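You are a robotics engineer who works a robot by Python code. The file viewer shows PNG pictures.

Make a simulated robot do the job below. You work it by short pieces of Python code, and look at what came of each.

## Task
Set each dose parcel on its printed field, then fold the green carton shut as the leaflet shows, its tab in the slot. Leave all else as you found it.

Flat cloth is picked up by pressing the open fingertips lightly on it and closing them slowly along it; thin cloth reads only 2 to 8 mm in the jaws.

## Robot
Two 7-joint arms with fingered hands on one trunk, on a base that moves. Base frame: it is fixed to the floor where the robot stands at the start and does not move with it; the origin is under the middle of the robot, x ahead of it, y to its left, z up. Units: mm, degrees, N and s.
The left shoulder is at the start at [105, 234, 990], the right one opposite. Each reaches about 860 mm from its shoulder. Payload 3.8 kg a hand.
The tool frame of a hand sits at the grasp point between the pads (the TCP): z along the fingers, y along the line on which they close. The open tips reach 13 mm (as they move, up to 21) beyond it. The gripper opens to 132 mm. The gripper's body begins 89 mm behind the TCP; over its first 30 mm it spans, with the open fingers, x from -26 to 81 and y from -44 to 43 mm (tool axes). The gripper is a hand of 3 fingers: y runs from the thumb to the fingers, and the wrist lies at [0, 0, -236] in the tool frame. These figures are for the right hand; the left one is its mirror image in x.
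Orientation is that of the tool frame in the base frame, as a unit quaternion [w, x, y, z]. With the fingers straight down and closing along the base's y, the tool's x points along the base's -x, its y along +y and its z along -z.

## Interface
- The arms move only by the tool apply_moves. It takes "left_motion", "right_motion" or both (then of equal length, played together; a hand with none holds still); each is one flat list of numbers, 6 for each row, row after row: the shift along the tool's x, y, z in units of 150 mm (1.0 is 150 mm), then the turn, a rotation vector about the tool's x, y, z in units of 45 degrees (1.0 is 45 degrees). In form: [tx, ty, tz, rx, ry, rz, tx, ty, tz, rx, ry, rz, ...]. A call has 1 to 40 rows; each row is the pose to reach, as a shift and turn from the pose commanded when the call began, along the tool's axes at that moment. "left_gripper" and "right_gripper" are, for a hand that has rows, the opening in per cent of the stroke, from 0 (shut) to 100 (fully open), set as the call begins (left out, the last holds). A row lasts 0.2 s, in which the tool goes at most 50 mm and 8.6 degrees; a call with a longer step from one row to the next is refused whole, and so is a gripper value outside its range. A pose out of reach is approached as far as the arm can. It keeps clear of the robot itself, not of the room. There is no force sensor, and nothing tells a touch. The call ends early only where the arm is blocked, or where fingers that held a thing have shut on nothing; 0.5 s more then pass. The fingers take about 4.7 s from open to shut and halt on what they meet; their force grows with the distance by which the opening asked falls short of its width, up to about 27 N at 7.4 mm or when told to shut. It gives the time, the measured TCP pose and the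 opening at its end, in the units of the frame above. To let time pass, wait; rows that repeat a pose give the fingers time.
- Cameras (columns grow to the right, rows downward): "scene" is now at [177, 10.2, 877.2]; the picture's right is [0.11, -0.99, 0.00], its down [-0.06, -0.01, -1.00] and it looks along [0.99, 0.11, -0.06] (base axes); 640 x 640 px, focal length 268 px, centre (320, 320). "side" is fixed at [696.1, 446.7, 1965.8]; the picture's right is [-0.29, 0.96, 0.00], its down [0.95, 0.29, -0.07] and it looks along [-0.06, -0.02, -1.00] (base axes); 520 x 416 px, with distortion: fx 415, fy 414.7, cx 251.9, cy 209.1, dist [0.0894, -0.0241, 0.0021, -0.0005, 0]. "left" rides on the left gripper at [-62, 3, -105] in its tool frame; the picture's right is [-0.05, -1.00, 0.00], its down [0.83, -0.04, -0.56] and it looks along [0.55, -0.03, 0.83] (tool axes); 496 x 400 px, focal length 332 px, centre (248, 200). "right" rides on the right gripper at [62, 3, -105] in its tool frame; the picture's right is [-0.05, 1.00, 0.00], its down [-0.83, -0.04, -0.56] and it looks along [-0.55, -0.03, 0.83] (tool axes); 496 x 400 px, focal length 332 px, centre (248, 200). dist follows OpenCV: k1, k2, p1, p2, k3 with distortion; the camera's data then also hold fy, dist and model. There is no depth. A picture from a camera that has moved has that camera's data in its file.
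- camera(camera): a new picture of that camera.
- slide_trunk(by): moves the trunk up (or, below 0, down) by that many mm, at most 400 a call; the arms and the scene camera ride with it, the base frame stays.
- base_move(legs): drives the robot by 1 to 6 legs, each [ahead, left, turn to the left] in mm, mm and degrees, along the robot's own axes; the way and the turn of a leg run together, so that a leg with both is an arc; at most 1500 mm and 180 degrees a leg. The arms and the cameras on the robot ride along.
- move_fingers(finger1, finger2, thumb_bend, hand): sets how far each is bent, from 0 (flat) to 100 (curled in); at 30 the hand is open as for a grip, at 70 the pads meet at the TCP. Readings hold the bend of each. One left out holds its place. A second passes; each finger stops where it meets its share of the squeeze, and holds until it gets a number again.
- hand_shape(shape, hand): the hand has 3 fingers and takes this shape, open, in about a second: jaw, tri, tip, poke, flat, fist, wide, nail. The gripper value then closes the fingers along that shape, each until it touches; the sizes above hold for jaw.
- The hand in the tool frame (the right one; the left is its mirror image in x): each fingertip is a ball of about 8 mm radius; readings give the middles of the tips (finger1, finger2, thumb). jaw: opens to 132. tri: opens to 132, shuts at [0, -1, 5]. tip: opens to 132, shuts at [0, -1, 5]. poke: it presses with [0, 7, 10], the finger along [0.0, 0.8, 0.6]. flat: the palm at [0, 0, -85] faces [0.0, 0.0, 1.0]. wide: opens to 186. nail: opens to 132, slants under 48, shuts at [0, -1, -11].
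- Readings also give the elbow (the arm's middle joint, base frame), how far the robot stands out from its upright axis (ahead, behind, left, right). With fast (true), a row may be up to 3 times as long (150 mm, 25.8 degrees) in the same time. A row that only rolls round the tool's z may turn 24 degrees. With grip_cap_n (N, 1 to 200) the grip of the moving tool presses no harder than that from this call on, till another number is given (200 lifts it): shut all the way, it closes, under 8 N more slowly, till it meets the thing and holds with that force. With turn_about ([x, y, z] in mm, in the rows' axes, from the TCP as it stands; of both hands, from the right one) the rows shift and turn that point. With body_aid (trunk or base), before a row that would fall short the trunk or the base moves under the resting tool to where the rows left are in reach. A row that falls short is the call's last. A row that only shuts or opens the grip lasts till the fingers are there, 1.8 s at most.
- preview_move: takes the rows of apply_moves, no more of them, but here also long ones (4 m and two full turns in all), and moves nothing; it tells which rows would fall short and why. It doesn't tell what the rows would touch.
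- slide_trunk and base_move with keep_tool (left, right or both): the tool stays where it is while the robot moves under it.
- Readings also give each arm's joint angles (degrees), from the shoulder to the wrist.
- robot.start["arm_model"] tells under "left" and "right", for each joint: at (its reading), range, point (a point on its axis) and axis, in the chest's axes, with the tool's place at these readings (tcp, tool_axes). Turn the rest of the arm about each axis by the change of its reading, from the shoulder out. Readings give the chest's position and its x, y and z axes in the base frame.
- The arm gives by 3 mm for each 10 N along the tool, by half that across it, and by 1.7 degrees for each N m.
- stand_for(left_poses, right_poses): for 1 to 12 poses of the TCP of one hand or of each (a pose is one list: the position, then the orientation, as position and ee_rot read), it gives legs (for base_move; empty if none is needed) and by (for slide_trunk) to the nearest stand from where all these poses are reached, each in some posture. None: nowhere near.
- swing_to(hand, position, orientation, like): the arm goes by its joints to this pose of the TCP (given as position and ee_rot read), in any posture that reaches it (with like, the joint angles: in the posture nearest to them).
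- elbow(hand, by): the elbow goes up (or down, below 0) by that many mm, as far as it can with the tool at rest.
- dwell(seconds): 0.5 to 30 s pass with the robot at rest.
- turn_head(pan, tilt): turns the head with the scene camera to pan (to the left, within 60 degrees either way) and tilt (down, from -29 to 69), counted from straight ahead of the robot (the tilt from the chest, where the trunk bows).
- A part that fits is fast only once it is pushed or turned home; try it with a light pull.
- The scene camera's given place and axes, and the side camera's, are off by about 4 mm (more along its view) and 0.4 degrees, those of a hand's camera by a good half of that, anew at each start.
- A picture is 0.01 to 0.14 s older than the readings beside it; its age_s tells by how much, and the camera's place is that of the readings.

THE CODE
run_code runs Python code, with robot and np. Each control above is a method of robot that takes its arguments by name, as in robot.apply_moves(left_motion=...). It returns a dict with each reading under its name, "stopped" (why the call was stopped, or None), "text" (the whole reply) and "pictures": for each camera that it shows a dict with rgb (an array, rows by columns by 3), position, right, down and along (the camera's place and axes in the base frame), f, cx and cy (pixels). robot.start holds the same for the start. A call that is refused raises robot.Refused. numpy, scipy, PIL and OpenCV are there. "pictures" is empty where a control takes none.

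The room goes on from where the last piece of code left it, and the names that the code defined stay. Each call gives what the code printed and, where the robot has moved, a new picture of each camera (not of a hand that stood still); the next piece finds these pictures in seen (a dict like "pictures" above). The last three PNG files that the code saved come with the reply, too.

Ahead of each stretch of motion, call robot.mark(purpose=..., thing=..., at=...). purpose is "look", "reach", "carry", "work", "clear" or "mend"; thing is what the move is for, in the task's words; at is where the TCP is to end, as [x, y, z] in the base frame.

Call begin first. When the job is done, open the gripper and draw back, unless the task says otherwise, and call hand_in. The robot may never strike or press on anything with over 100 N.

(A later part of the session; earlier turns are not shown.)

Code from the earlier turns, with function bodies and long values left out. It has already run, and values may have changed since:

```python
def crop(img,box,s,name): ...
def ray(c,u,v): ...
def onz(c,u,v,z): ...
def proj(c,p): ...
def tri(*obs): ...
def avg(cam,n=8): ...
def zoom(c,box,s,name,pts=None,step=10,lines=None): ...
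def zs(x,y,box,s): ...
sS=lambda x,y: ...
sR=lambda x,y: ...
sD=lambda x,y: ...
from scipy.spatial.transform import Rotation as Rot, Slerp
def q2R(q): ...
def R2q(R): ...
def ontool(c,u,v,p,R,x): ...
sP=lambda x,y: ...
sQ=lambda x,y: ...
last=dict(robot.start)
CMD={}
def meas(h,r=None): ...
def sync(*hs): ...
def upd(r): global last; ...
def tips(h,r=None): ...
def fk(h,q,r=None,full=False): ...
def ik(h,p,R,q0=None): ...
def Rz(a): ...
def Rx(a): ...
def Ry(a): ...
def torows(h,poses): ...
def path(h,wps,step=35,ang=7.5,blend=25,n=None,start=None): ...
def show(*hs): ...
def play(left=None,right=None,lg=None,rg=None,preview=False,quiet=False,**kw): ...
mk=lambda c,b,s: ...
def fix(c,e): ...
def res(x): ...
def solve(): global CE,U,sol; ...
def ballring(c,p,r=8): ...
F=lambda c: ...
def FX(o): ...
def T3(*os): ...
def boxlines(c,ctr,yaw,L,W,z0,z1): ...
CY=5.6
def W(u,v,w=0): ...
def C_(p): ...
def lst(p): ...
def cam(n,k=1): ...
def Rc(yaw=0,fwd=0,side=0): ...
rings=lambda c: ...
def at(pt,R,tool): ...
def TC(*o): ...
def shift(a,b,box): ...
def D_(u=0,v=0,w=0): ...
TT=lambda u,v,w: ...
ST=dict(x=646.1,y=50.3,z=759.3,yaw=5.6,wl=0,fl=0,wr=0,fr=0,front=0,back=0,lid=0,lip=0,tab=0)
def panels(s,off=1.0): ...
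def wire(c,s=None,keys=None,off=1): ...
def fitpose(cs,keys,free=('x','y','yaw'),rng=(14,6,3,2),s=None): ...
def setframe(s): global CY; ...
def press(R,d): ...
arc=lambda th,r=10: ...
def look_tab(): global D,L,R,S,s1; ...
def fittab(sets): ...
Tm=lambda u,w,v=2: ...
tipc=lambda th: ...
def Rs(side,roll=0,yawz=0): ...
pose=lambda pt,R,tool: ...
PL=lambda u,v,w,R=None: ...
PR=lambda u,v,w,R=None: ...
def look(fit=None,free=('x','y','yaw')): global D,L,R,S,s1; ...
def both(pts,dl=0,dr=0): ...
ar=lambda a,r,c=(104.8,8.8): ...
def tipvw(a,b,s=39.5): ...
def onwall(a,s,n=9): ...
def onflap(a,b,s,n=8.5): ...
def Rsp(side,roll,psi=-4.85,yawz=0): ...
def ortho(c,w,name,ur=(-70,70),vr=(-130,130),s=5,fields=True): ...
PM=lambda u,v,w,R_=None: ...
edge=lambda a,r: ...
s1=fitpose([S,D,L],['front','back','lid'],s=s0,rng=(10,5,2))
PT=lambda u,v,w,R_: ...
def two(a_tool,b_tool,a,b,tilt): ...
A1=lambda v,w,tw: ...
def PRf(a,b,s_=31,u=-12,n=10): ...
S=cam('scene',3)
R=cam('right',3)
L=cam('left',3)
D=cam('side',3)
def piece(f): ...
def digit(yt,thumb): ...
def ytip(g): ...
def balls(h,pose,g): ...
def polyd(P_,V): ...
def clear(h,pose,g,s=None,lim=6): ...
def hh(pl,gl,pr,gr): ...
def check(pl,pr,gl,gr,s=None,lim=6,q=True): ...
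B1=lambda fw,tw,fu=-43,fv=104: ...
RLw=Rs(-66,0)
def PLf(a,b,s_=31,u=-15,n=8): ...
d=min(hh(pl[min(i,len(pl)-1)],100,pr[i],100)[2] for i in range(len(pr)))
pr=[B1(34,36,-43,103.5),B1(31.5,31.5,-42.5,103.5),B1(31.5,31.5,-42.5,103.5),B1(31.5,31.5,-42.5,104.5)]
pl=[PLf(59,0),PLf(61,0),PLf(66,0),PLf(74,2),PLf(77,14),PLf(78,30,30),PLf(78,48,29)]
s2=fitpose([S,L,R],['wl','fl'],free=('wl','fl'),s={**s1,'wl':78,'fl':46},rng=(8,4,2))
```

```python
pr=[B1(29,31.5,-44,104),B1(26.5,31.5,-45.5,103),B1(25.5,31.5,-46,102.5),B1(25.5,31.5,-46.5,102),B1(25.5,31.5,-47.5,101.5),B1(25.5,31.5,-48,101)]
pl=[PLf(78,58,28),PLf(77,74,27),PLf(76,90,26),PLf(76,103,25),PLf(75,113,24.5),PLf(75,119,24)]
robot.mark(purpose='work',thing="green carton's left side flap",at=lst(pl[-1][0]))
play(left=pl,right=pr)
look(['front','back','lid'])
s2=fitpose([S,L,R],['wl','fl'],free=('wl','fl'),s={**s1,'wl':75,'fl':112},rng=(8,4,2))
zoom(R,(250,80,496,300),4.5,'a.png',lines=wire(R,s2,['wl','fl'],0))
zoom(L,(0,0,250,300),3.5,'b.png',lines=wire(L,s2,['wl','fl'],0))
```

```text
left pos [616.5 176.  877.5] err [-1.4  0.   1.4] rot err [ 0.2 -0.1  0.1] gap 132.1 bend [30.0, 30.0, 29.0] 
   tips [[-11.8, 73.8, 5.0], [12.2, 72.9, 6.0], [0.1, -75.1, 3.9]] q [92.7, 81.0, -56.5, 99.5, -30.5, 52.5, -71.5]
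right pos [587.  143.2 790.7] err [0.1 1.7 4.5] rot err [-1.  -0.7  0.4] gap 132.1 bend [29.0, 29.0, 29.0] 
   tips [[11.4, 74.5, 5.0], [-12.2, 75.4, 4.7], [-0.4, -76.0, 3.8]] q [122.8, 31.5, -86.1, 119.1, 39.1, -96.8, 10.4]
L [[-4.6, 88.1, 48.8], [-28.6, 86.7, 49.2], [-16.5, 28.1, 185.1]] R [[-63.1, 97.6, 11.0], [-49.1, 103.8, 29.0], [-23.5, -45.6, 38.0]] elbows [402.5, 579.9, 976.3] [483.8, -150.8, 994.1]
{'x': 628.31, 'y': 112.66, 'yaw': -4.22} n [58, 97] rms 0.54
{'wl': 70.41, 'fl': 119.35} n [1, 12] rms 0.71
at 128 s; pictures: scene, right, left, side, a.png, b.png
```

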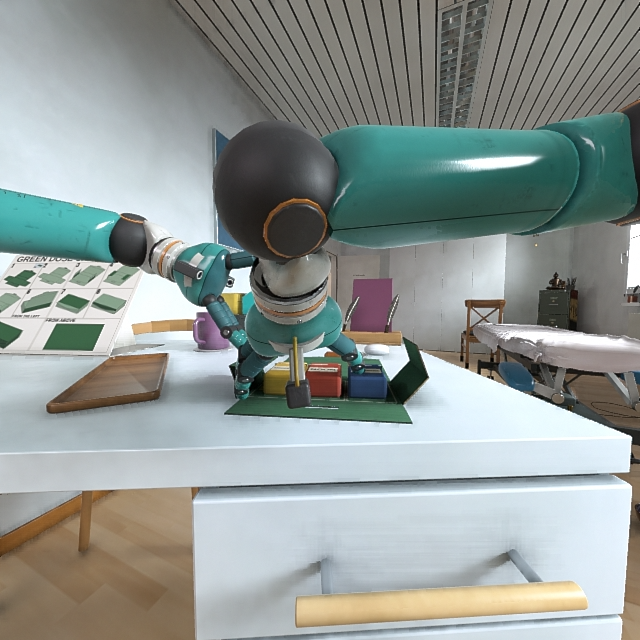

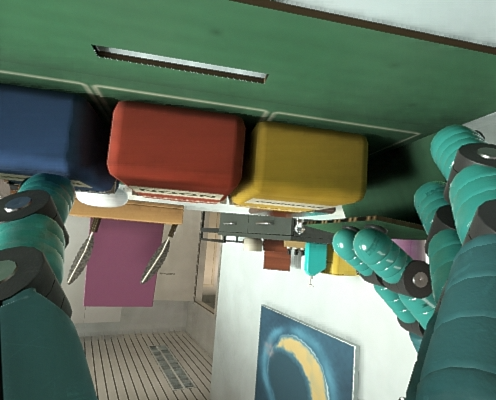

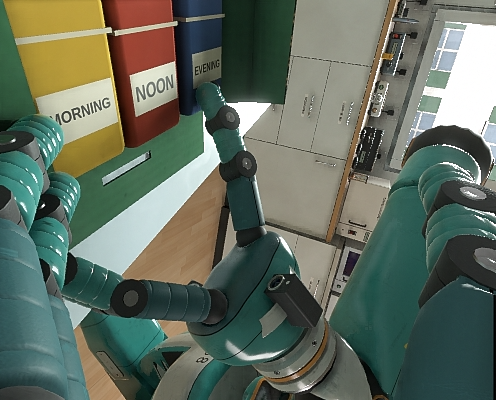

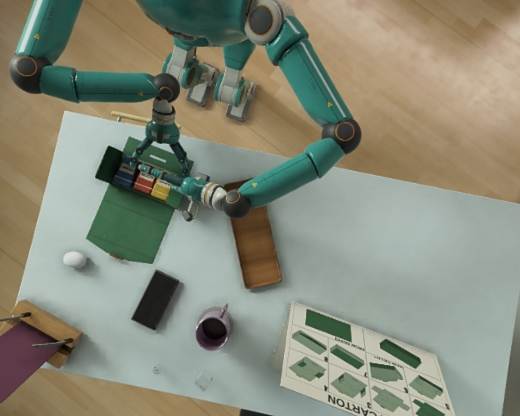

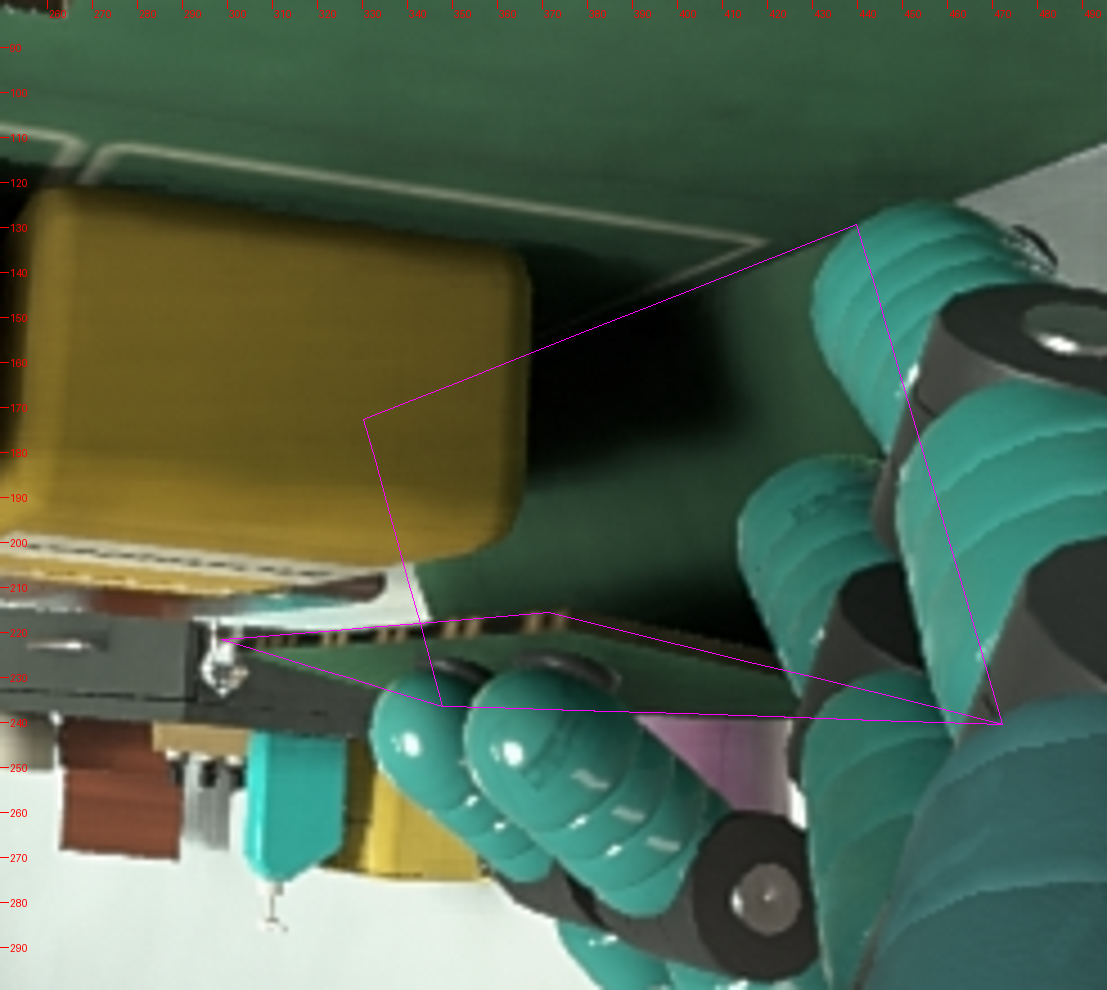

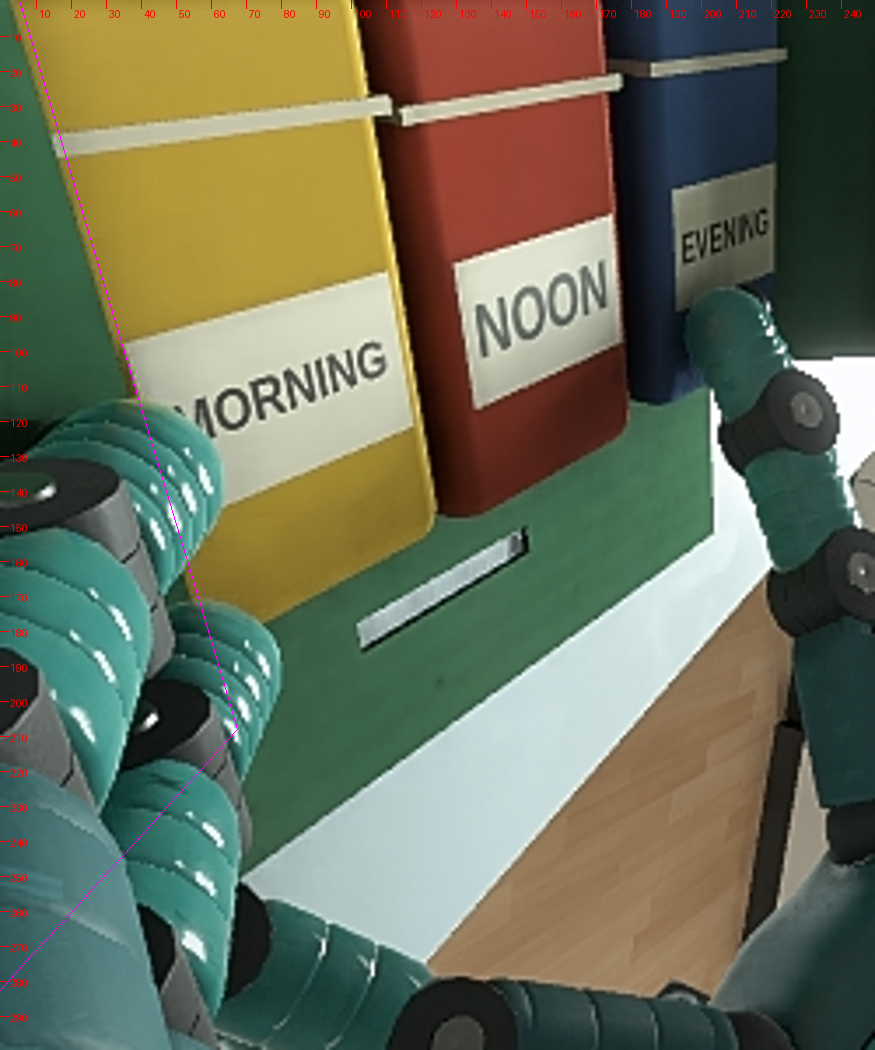

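```python
R=cam('right',6)
p,R_=meas('left'); t=np.array(last['left_fingertips'][1]); print(t)
c0=p+R_@t
ln=[]
for y in range(-10,11,5): ln.append(proj(F(R),[c0+R_@[0,y,z] for z in(10,-25)]))
for z in range(10,-26,-5): ln.append(proj(F(R),[c0+R_@[0,y,z] for y in(-10,10)]))
zoom(R,(325,210,445,310),12,'a.png',lines=ln)
zoom(R,(325,210,445,310),12,'b.png')
print((F(R)['position']-c0)@R_)
```

```text
[12.2 72.9  6. ]
[133.3 -33.2  74.1]
at 128 s; pictures: a.png, b.png
```

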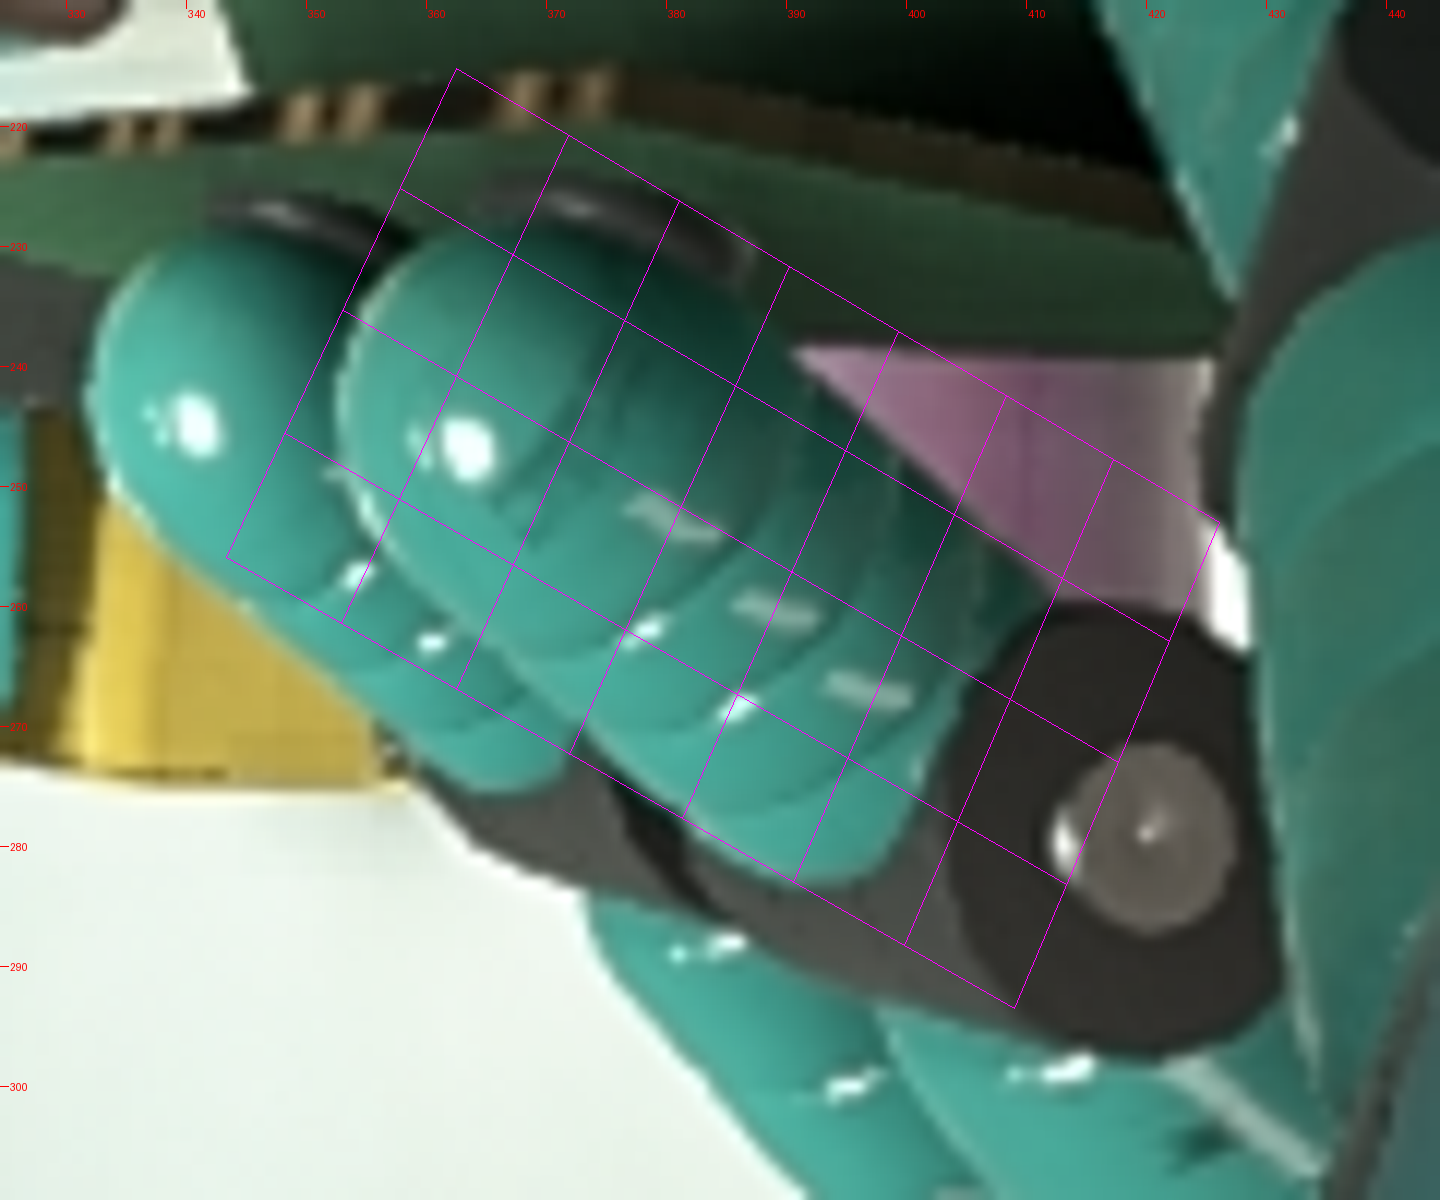

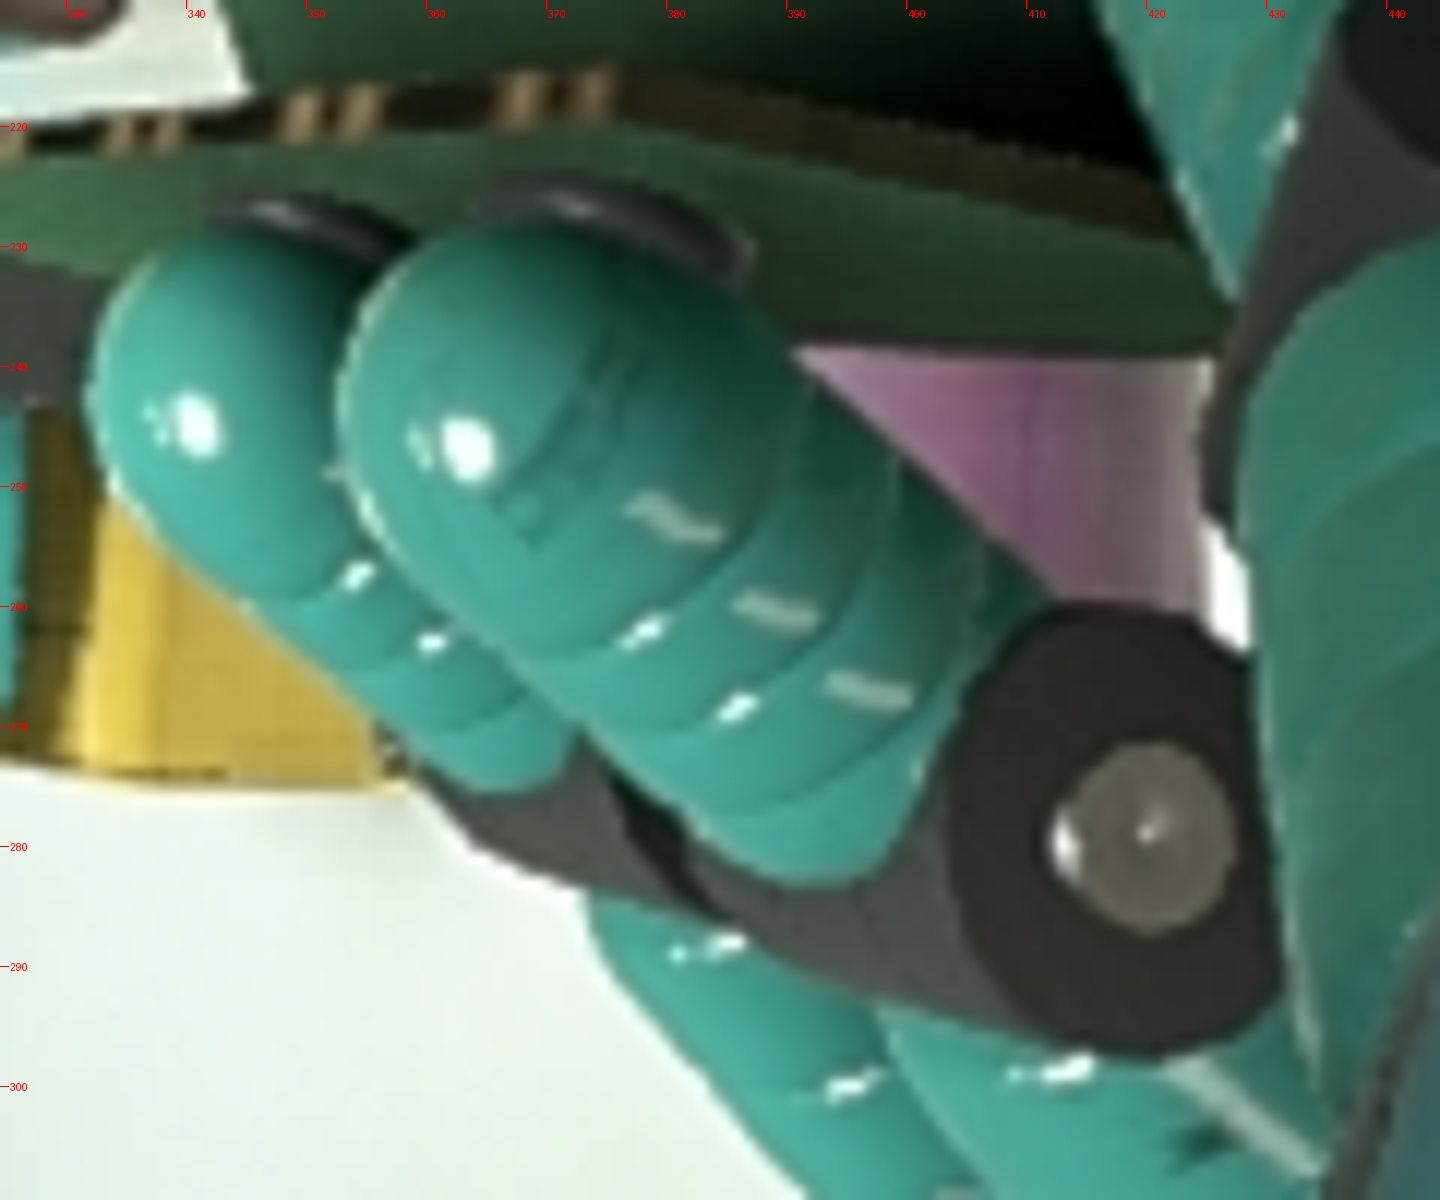

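```python
setframe({k:s1[k] for k in('x','y','z','yaw')}); ST.update(wl=65.5,fl=62)
RG=Rc(90)
sl=lambda A,B,t:Slerp([0,1],Rot.from_matrix([A,B]))(t).as_matrix()
pl=path('left',[PM(-15,96,68,RLw),PM(-20,108,96,sl(RLw,RG,.1)),(W(-4,62,118),sl(RLw,RG,.72)),(W(-2.2,53.5,72),RG)],step=28,ang=8.2,blend=10)
q=CMD['right']; Rg=Rc(0,0,30)
pr=[B1(28,36,-48,101),B1(31,42,-50,100)]
pr+=path('right',[(pr[-1][0]+D_(-22,-22,32),pr[-1][1]),PT(-15,-108,100,sl(q[1],Rg,.55)),PT(3,-137,92,sl(q[1],Rg,.9)),PT(6,-138,72,Rg)],step=28,blend=10,start=pr[-1])
print(len(pl),len(pr)); check(pl,pr,90,100,s=[{'wl':70,'fl':112},{'wl':70,'fl':90},{'wl':66,'fl':65},{}])
play(left=pl,right=pr,preview=True)
ql,_=ik('left',*pl[-1],[100,70,-60,100,-40,80,20])
for t in(25,38,52):
    R_=Rc(90,t); y={25:25,38:42,52:57}[t]
    for pt in((-103,45,8),(-55,45,52)): print(t,pt,[np.round(x) for x in ik('left',at(W(*pt),R_,[0,y,5]),R_,ql)])
```

```text
16 13
0 ('f+0t', 'f-0', 27) L {} R {'base': ('f+0t', 5.8), 'wl': ('f-0t', 1.3), 'fl': ('f-0', 3.3), 'front': ('f+0t', 0.8), 'E': ('th0t', -4.0), 'table': ('f+0t', 2.8)} 
1 ('f+0t', 'f-1', 37) L {} R {'wl': ('f-0t', 3.2), 'front': ('f+0t', 3.9), 'E': ('th0t', 2.0), 'table': ('f+0t', 5.9)} 
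2 ('f+0t', 'f-1', 47) L {} R {} 
3 ('f+0t', 'f-0', 42) L {} R {} 
4 ('f+0t', 'f-0t', 30) L {} R {} 
5 ('f+0t', 'f-0t', 23) L {} R {} 
6 ('f+0t', 'f-0t', 32) L {} R {} 
7 ('f+0t', 'f+0t', 41) L {} R {} 
8 ('f+0', 'f+0t', 55) L {} R {} 
9 ('th0', 'f-0t', 48) L {} R {} 
10 ('th1', 'f-0t', 47) L {} R {} 
11 ('th1', 'f-0t', 49) L {} R {} 
12 ('th1', 'f-0t', 51) L {} R {} 
13 ('palm', 'f-0', 50) L {} R {} 
14 ('palm', 'f-0t', 38) L {} R {} 
15 ('palm', 'f-0t', 32) L {} R {} 
q [134.  56. -89.  92. -74.  85.  63.] [110.  56. -52.  92. 103. -81. -28.]
every row is in reach
left fingertips at the last pose, as now bent (base frame): [[556.0, 184.0, 827.0], [556.0, 160.0, 826.0], [704.0, 161.0, 827.0]]
right fingertips at the last pose, as now bent (base frame): [[622.0, 105.0, 906.0], [646.0, 103.0, 906.0], [625.0, -26.0, 832.0]]
25 (-103, 45, 8) [array([ 119.,   60.,  -77.,  132., -112.,   89.,  100.]), np.float64(0.0)]
25 (-55, 45, 52) [array([ 124.,   62.,  -76.,  122., -105.,   87.,   89.]), np.float64(0.0)]
38 (-103, 45, 8) [array([ 117.,   59.,  -77.,  139., -126.,   96.,  106.]), np.float64(0.0)]
38 (-55, 45, 52) [array([ 123.,   62.,  -75.,  130., -119.,   91.,   96.]), np.float64(0.0)]
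52 (-103, 45, 8) [array([ 169.,   37., -136.,  143., -135.,   68.,  152.]), np.float64(5.0)]
52 (-55, 45, 52) [array([ 120.,   60.,  -76.,  137., -136.,   98.,  102.]), np.float64(0.0)]
at 128 s; pictures: scene, side
```

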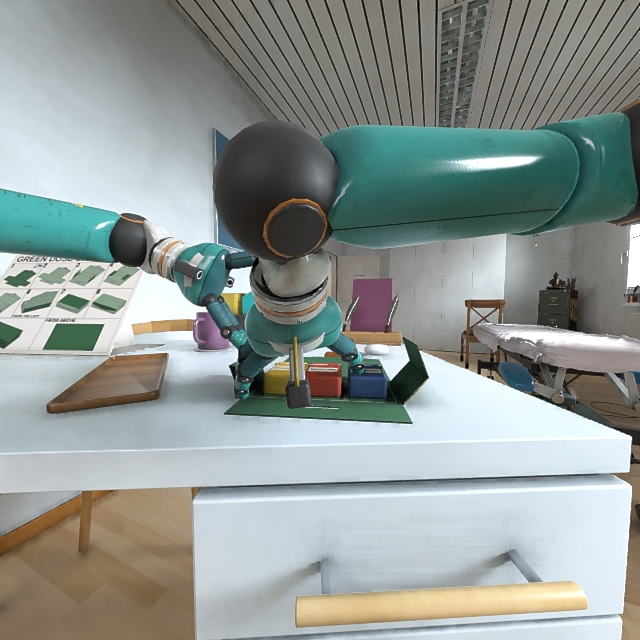

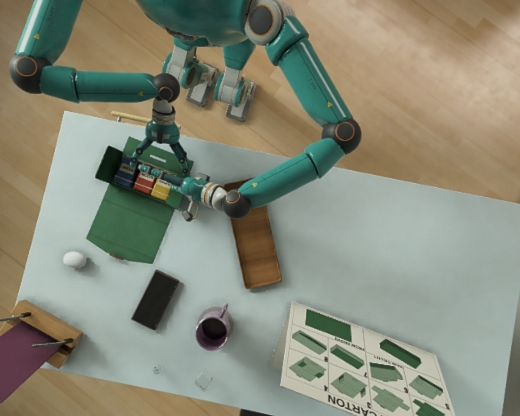

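```python
for h in('left','right'):
    P_,R_,J=fk(h,last[h+'_joint angles'],full=True); print(h,np.round(C_(J)).tolist(),np.linalg.norm(J[3]-J[1]),np.linalg.norm(J[5]-J[3]))
tests=[('left','front38',Rc(90,38),(-110,45,8),[0,42,5],[117,59,-77,139,-126,96,106]),
('left','lidedge roll0',Rs(-38,0),(170,106,8),[0,42,5],[90,85,-55,60,-24,60,-70]),
('left','lidedge roll20',Rs(-38,20),(185,106,8),[12,42,5],[90,85,-55,60,-24,60,-70]),
('left','lidedge open roll20',Rs(-60,20),(185,106,8),[12,70,5],[90,85,-55,60,-24,60,-70]),
('left','lid top',Rc(90,-12,-20),(61,40,38),[0,-48,4],[134,56,-89,92,-74,85,63]),
('right','flaps vertical',Rc(0,-5),(15,0,45),[0,0,5],[110,56,-52,92,103,-81,-28]),
('right','flaps 50',Rc(0,50),(10,0,50),[0,0,5],[121,30,-82,118,39,-100,9]),
('right','out 50',Rc(0,50),(-85,0,105),[0,0,5],[121,30,-82,118,39,-100,9]),
('right','front 45',Rc(0,45),(-100,0,25),[0,0,5],[121,30,-82,118,39,-100,9])]
for h,n,R_,pt,t,q0 in tests:
    print(n,[(b,np.round(q).astype(int).tolist()[3:6:2],round(e)) for b in(0,30,60) for q,e in[ik(h,at(W(*pt)+D_(b),R_,t),R_,q0)]])
```

```text
left [[-482.0, 128.0, 216.0], [-454.0, 191.0, 222.0], [-404.0, 273.0, 221.0], [-261.0, 451.0, 219.0], [-170.0, 410.0, 217.0], [-17.0, 278.0, 213.0], [-16.0, 228.0, 191.0]] 323.7672433064076 299.1227659422316
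right [[-481.0, -220.0, 216.0], [-450.0, -279.0, 232.0], [-353.0, -287.0, 235.0], [-126.0, -275.0, 236.0], [-138.0, -178.0, 218.0], [-222.0, 3.0, 183.0], [-180.0, 8.0, 148.0]] 323.7436715325831 299.14337106221376
front38 [(0, [140, 97], 0), (30, [135, 93], 0), (60, [129, 89], 0)]
lidedge roll0 [(0, [16, 86], 0), (30, [11, 83], 19), (60, [11, 78], 38)]
lidedge roll20 [(0, [56, 58], 0), (30, [38, 63], 0), (60, [11, 69], 8)]
lidedge open roll20 [(0, [45, 67], 0), (30, [11, 81], 1), (60, [11, 75], 20)]
lid top [(0, [78, 83], 0), (30, [67, 86], 0), (60, [54, 90], 0)]
flaps vertical [(0, [62, -99], 0), (30, [49, -99], 0), (60, [29, -100], 0)]
flaps 50 [(0, [113, -99], 0), (30, [108, -94], 0), (60, [102, -90], 0)]
out 50 [(0, [126, -114], 0), (30, [123, -112], 0), (60, [118, -107], 0)]
front 45 [(0, [126, -113], 0), (30, [122, -108], 0), (60, [118, -104], 0)]
at 128 s; pictures: none, as the robot has not moved
```

```python
robot.mark(purpose='mend',thing='MORNING dose parcel',at=lst(pl[-1][0]))
play(left=pl,right=pr,lg=74)
look(['front','back','lid'])
s2=fitpose([S,L,R,D],['wl','fl','wr','fr'],free=('wl','fl','wr','fr'),s=s1,rng=(8,4,2))
zoom(S,(200,290,460,430),5,'a.png',step=20,lines=wire(S,s2,['front','wl','fl','wr','fr'],0))
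ortho(L,31,'b.png')
```

```text
left pos [629.9 166.5 830. ] err [-0.2  0.3 -1.3] rot err [0.2 0.2 0.2] gap 95.7 bend [40.0, 40.0, 42.0] 
   tips [[-11.8, 57.1, 6.7], [12.0, 57.1, 5.8], [-0.9, -58.2, 4.2]] q [135.2, 56.2, -90.1, 91.6, -73.0, 85.1, 62.8]
right pos [629.5  37.1 873.9] err [ 0.7 -0.7  1.4] rot err [ 0.  -0.1  0.3] gap 131.9 bend [30.0, 30.0, 29.0] 
   tips [[11.4, 74.5, 5.0], [-12.5, 73.6, 4.7], [-0.1, -74.8, 3.6]] q [112.5, 57.6, -55.3, 92.0, 105.4, -79.7, -29.2]
L [[-59.5, 65.5, 64.2], [-59.5, 41.7, 65.0], [55.8, 54.9, 66.3]] R [[-5.0, -8.3, 147.6], [18.9, -9.1, 147.4], [7.2, -138.2, 74.0]] elbows [486.7, 427.2, 1084.9] [434.1, -301.5, 995.7]
{'x': 628.46, 'y': 112.71, 'yaw': -4.24} n [62, 90] rms 0.59
{'wl': 67.67, 'fl': 57.63, 'wr': 49.43, 'fr': 61.55} n [53, 19, 72, 47] rms 0.95
at 132 s; pictures: scene, right, left, side, a.png, b.png
```

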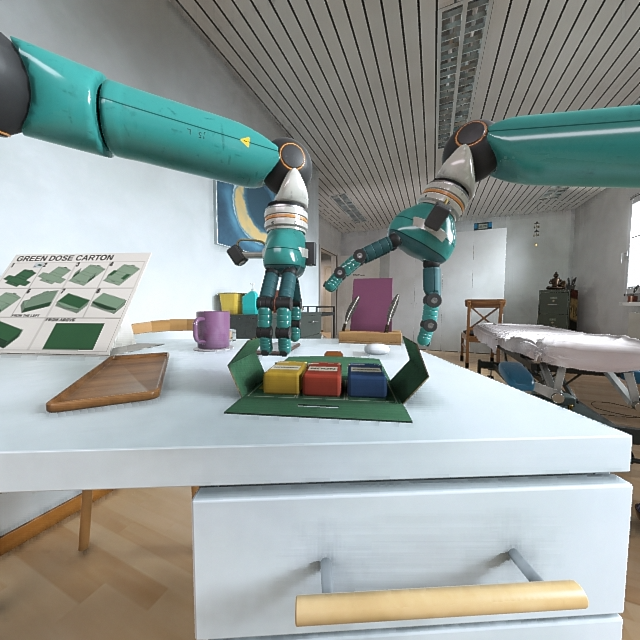

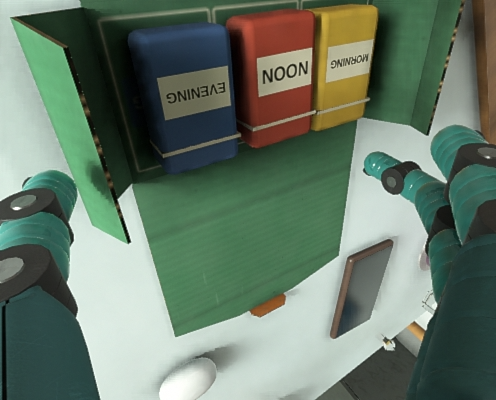

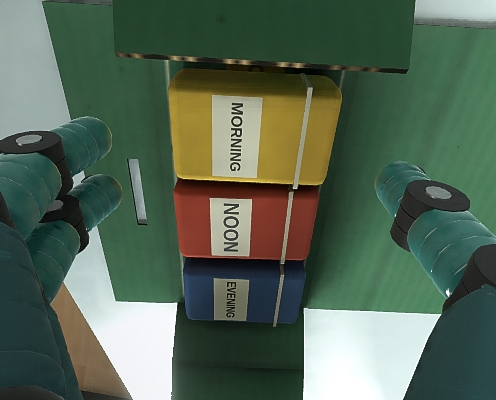

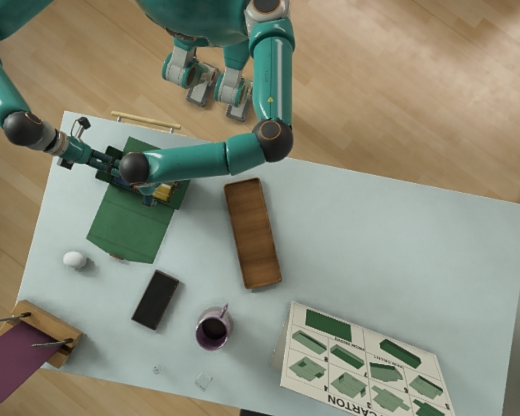

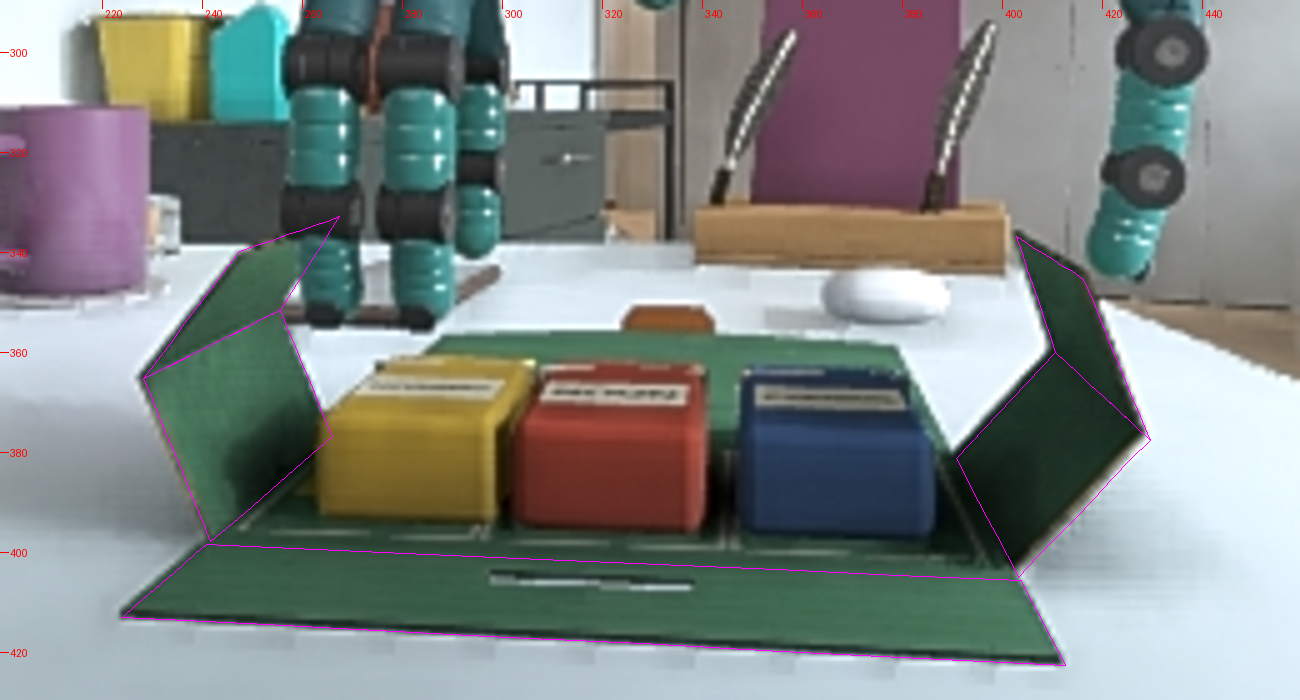

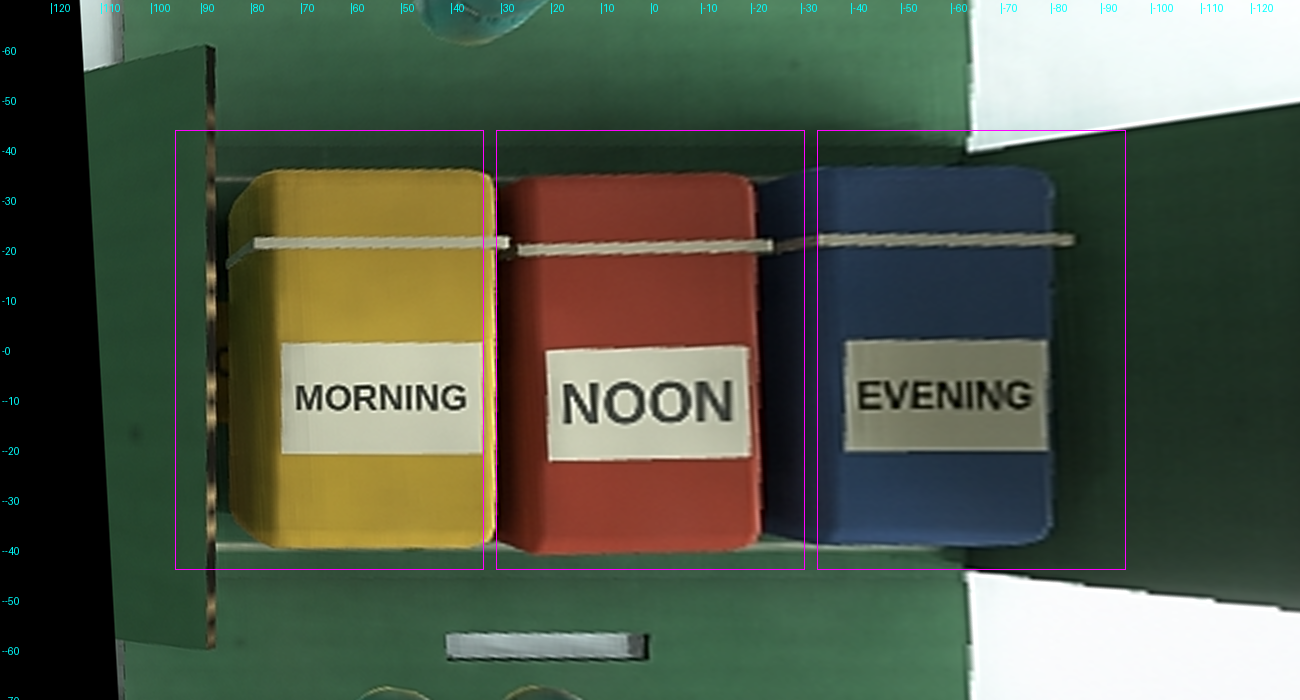

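```python
setframe({k:s1[k] for k in('x','y','z','yaw')}); ST.update(wl=66,fl=60,wr=51,fr=59)
G=lambda v,w:(W(-3,v,w),RG)
robot.mark(purpose='mend',thing='MORNING dose parcel',at=lst(G(54,28)[0]))
play(left=path('left',[G(54,28)],step=20),lg=66,quiet=True)
play(left=[G(54,28)],lg=0,grip_cap_n=8)
print(last['left_finger_gap'])
```

```text
left pos [630.3 167.5 786.5] err [ 0.8  0.7 -0.8] rot err [0.2 0.1 0.1] gap 73.2 bend [49.0, 49.0, 47.0] 
   tips [[-12.4, 42.7, 4.5], [12.2, 42.7, 4.5], [0.4, -47.7, 4.1]] q [131.9, 55.5, -92.6, 93.1, -76.0, 80.1, 63.7]
73.2
at 134 s; pictures: scene, left, side
```

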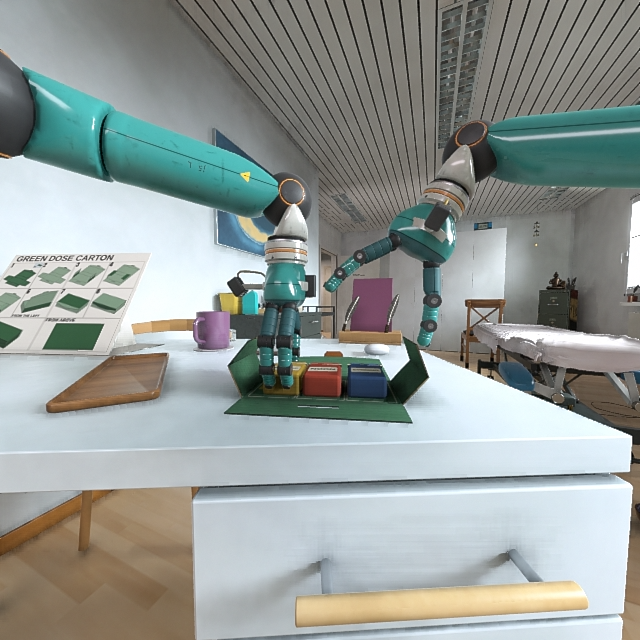

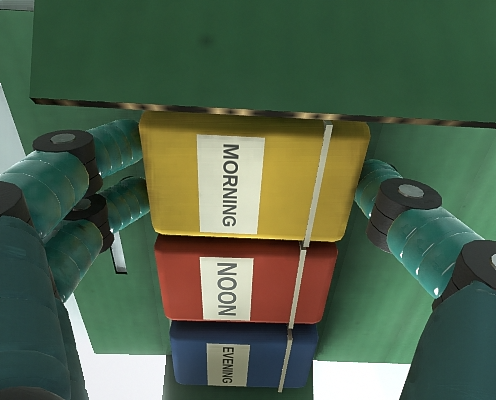

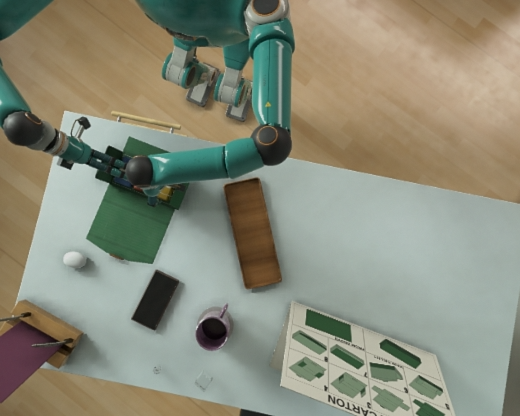

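```python
robot.mark(purpose='mend',thing='MORNING dose parcel',at=lst(G(63,27.5)[0]))
play(left=[G(54.5,31.5),G(58.5,33),G(62.5,31.5),G(63,27.5)])
look(['front','back','lid'])
ortho(R,31,'b.png'); zoom(S,(200,290,460,430),5,'a.png',step=20,lines=boxlines(S,W(0,63),CY,76,47,761.3,790.8))
```

```text
left pos [630.9 175.6 787.2] err [ 0.8 -0.2  0.4] rot err [0.2 0.1 0.1] gap 73.5 bend [49.0, 49.0, 47.0] 
   tips [[-12.4, 42.7, 4.5], [12.2, 42.7, 4.5], [-0.1, -47.1, 4.5]] q [131.5, 57.0, -92.6, 93.9, -76.2, 80.1, 63.0]
L [[-44.9, 75.2, 23.5], [-44.9, 50.6, 23.4], [44.9, 63.1, 23.3]] R [[-5.2, -8.6, 147.6], [18.7, -9.4, 147.4], [7.1, -138.5, 74.0]] elbows [489.9, 431.2, 1068.7] [434.1, -301.5, 995.7]
{'x': 628.44, 'y': 112.71, 'yaw': -4.26} n [66, 97] rms 0.64
at 136 s; pictures: scene, left, side, b.png, a.png
```

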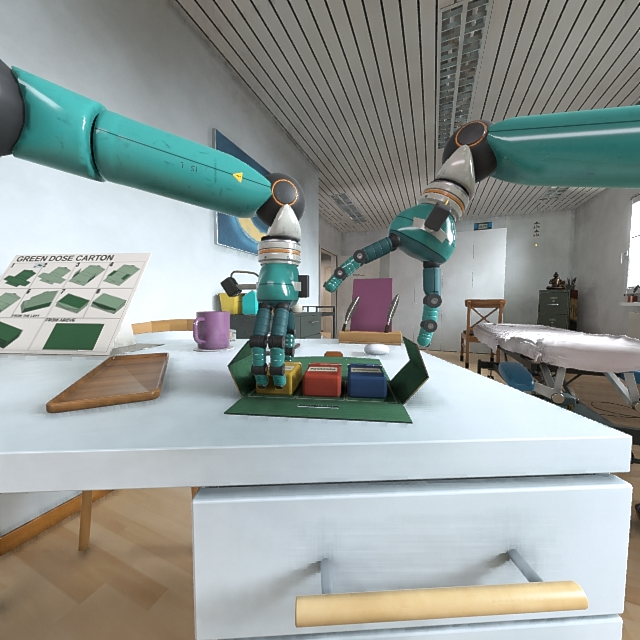

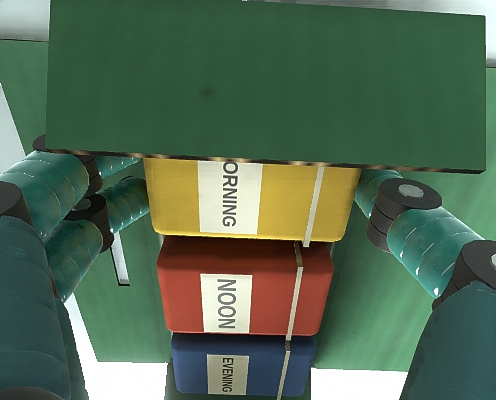

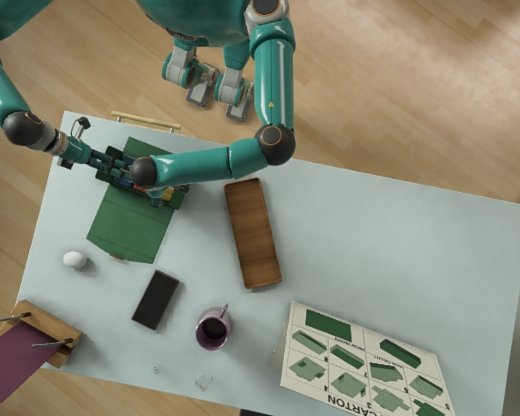

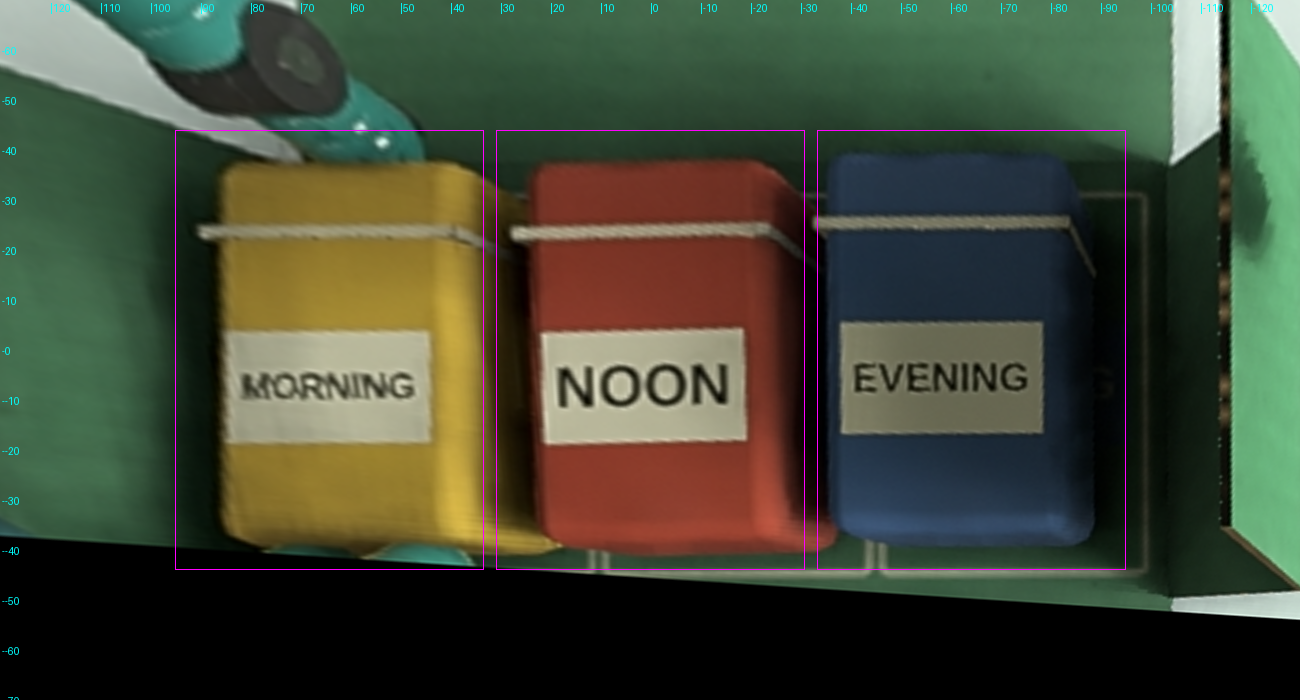

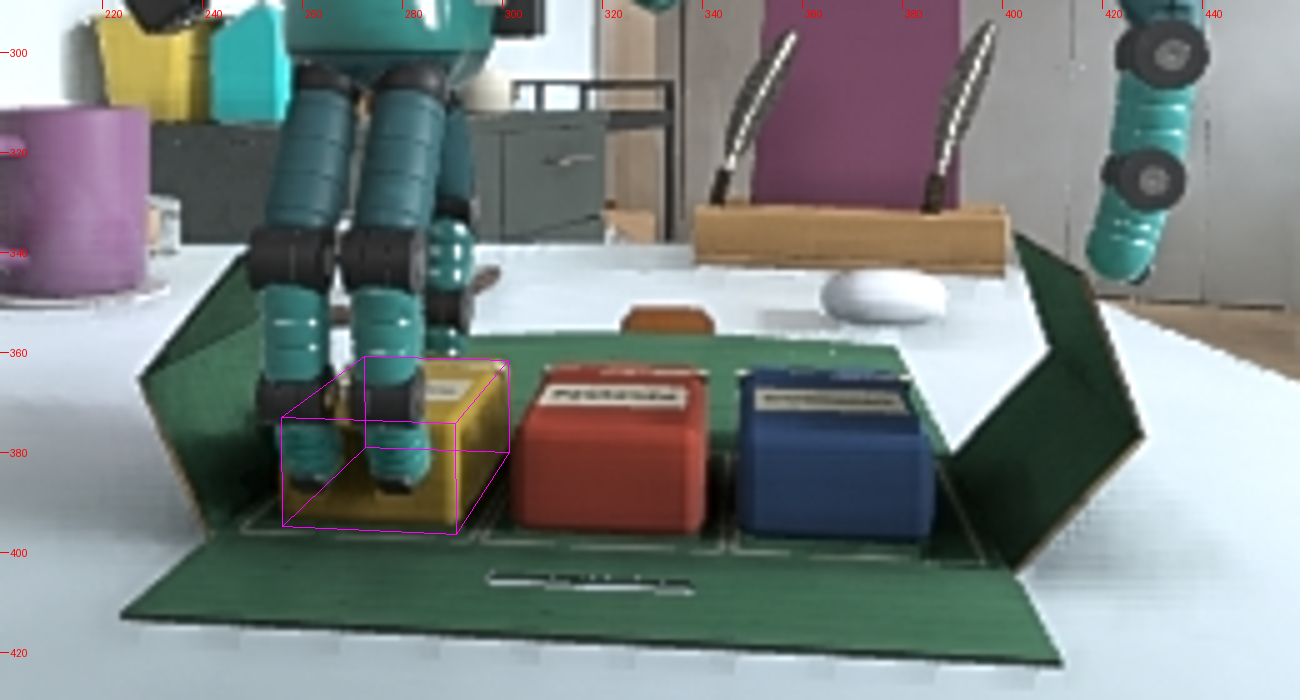

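```python
robot.mark(purpose='clear',thing='MORNING dose parcel',at=lst(G(62,58)[0]))
play(left=[G(63,26.6),G(63,26.6),G(63,31),G(63,44),G(62,58)],lg=68,grip_cap_n=200)
robot.mark(purpose='reach',thing="green carton's side flaps",at=lst(W(15,0,70)))
upd(robot.hand_shape(shape='wide',hand='right')); show('right')
look(['front','back','lid'])
ortho(R,31,'b.png'); zoom(S,(200,190,500,430),4.5,'a.png',step=20)
```

```text
left pos [629.2 176.1 816.4] err [-0.9  1.3 -0.9] rot err [0.2 0.1 0.1] gap 88.5 bend [43.0, 43.0, 44.0] 
   tips [[-11.8, 51.7, 5.2], [11.2, 52.0, 4.9], [-0.3, -54.4, 4.1]] q [133.9, 57.5, -91.0, 93.1, -74.1, 83.4, 62.5]
right pos [629.5  37.  873.8] err [ 0.7 -0.8  1.3] rot err [ 0.  -0.1  0.3] gap 186.0 bend [3.0, 2.0, 0.0] 
   tips [[11.6, 101.9, -12.1], [-12.3, 101.9, -12.5], [-0.1, -101.0, -14.5]] q [112.4, 57.6, -55.4, 92.0, 105.4, -79.6, -29.3]
L [[-55.6, 74.9, 51.8], [-55.8, 51.9, 52.0], [50.5, 63.6, 52.7]] R [[-5.5, 6.7, 176.0], [18.4, 6.6, 176.4], [7.3, -170.1, 76.5]] elbows [487.2, 436.4, 1079.1] [434.1, -301.5, 995.7]
{'x': 628.5, 'y': 112.72, 'yaw': -4.25} n [71, 93] rms 0.72
at 139 s; pictures: scene, right, left, side, b.png, a.png
```

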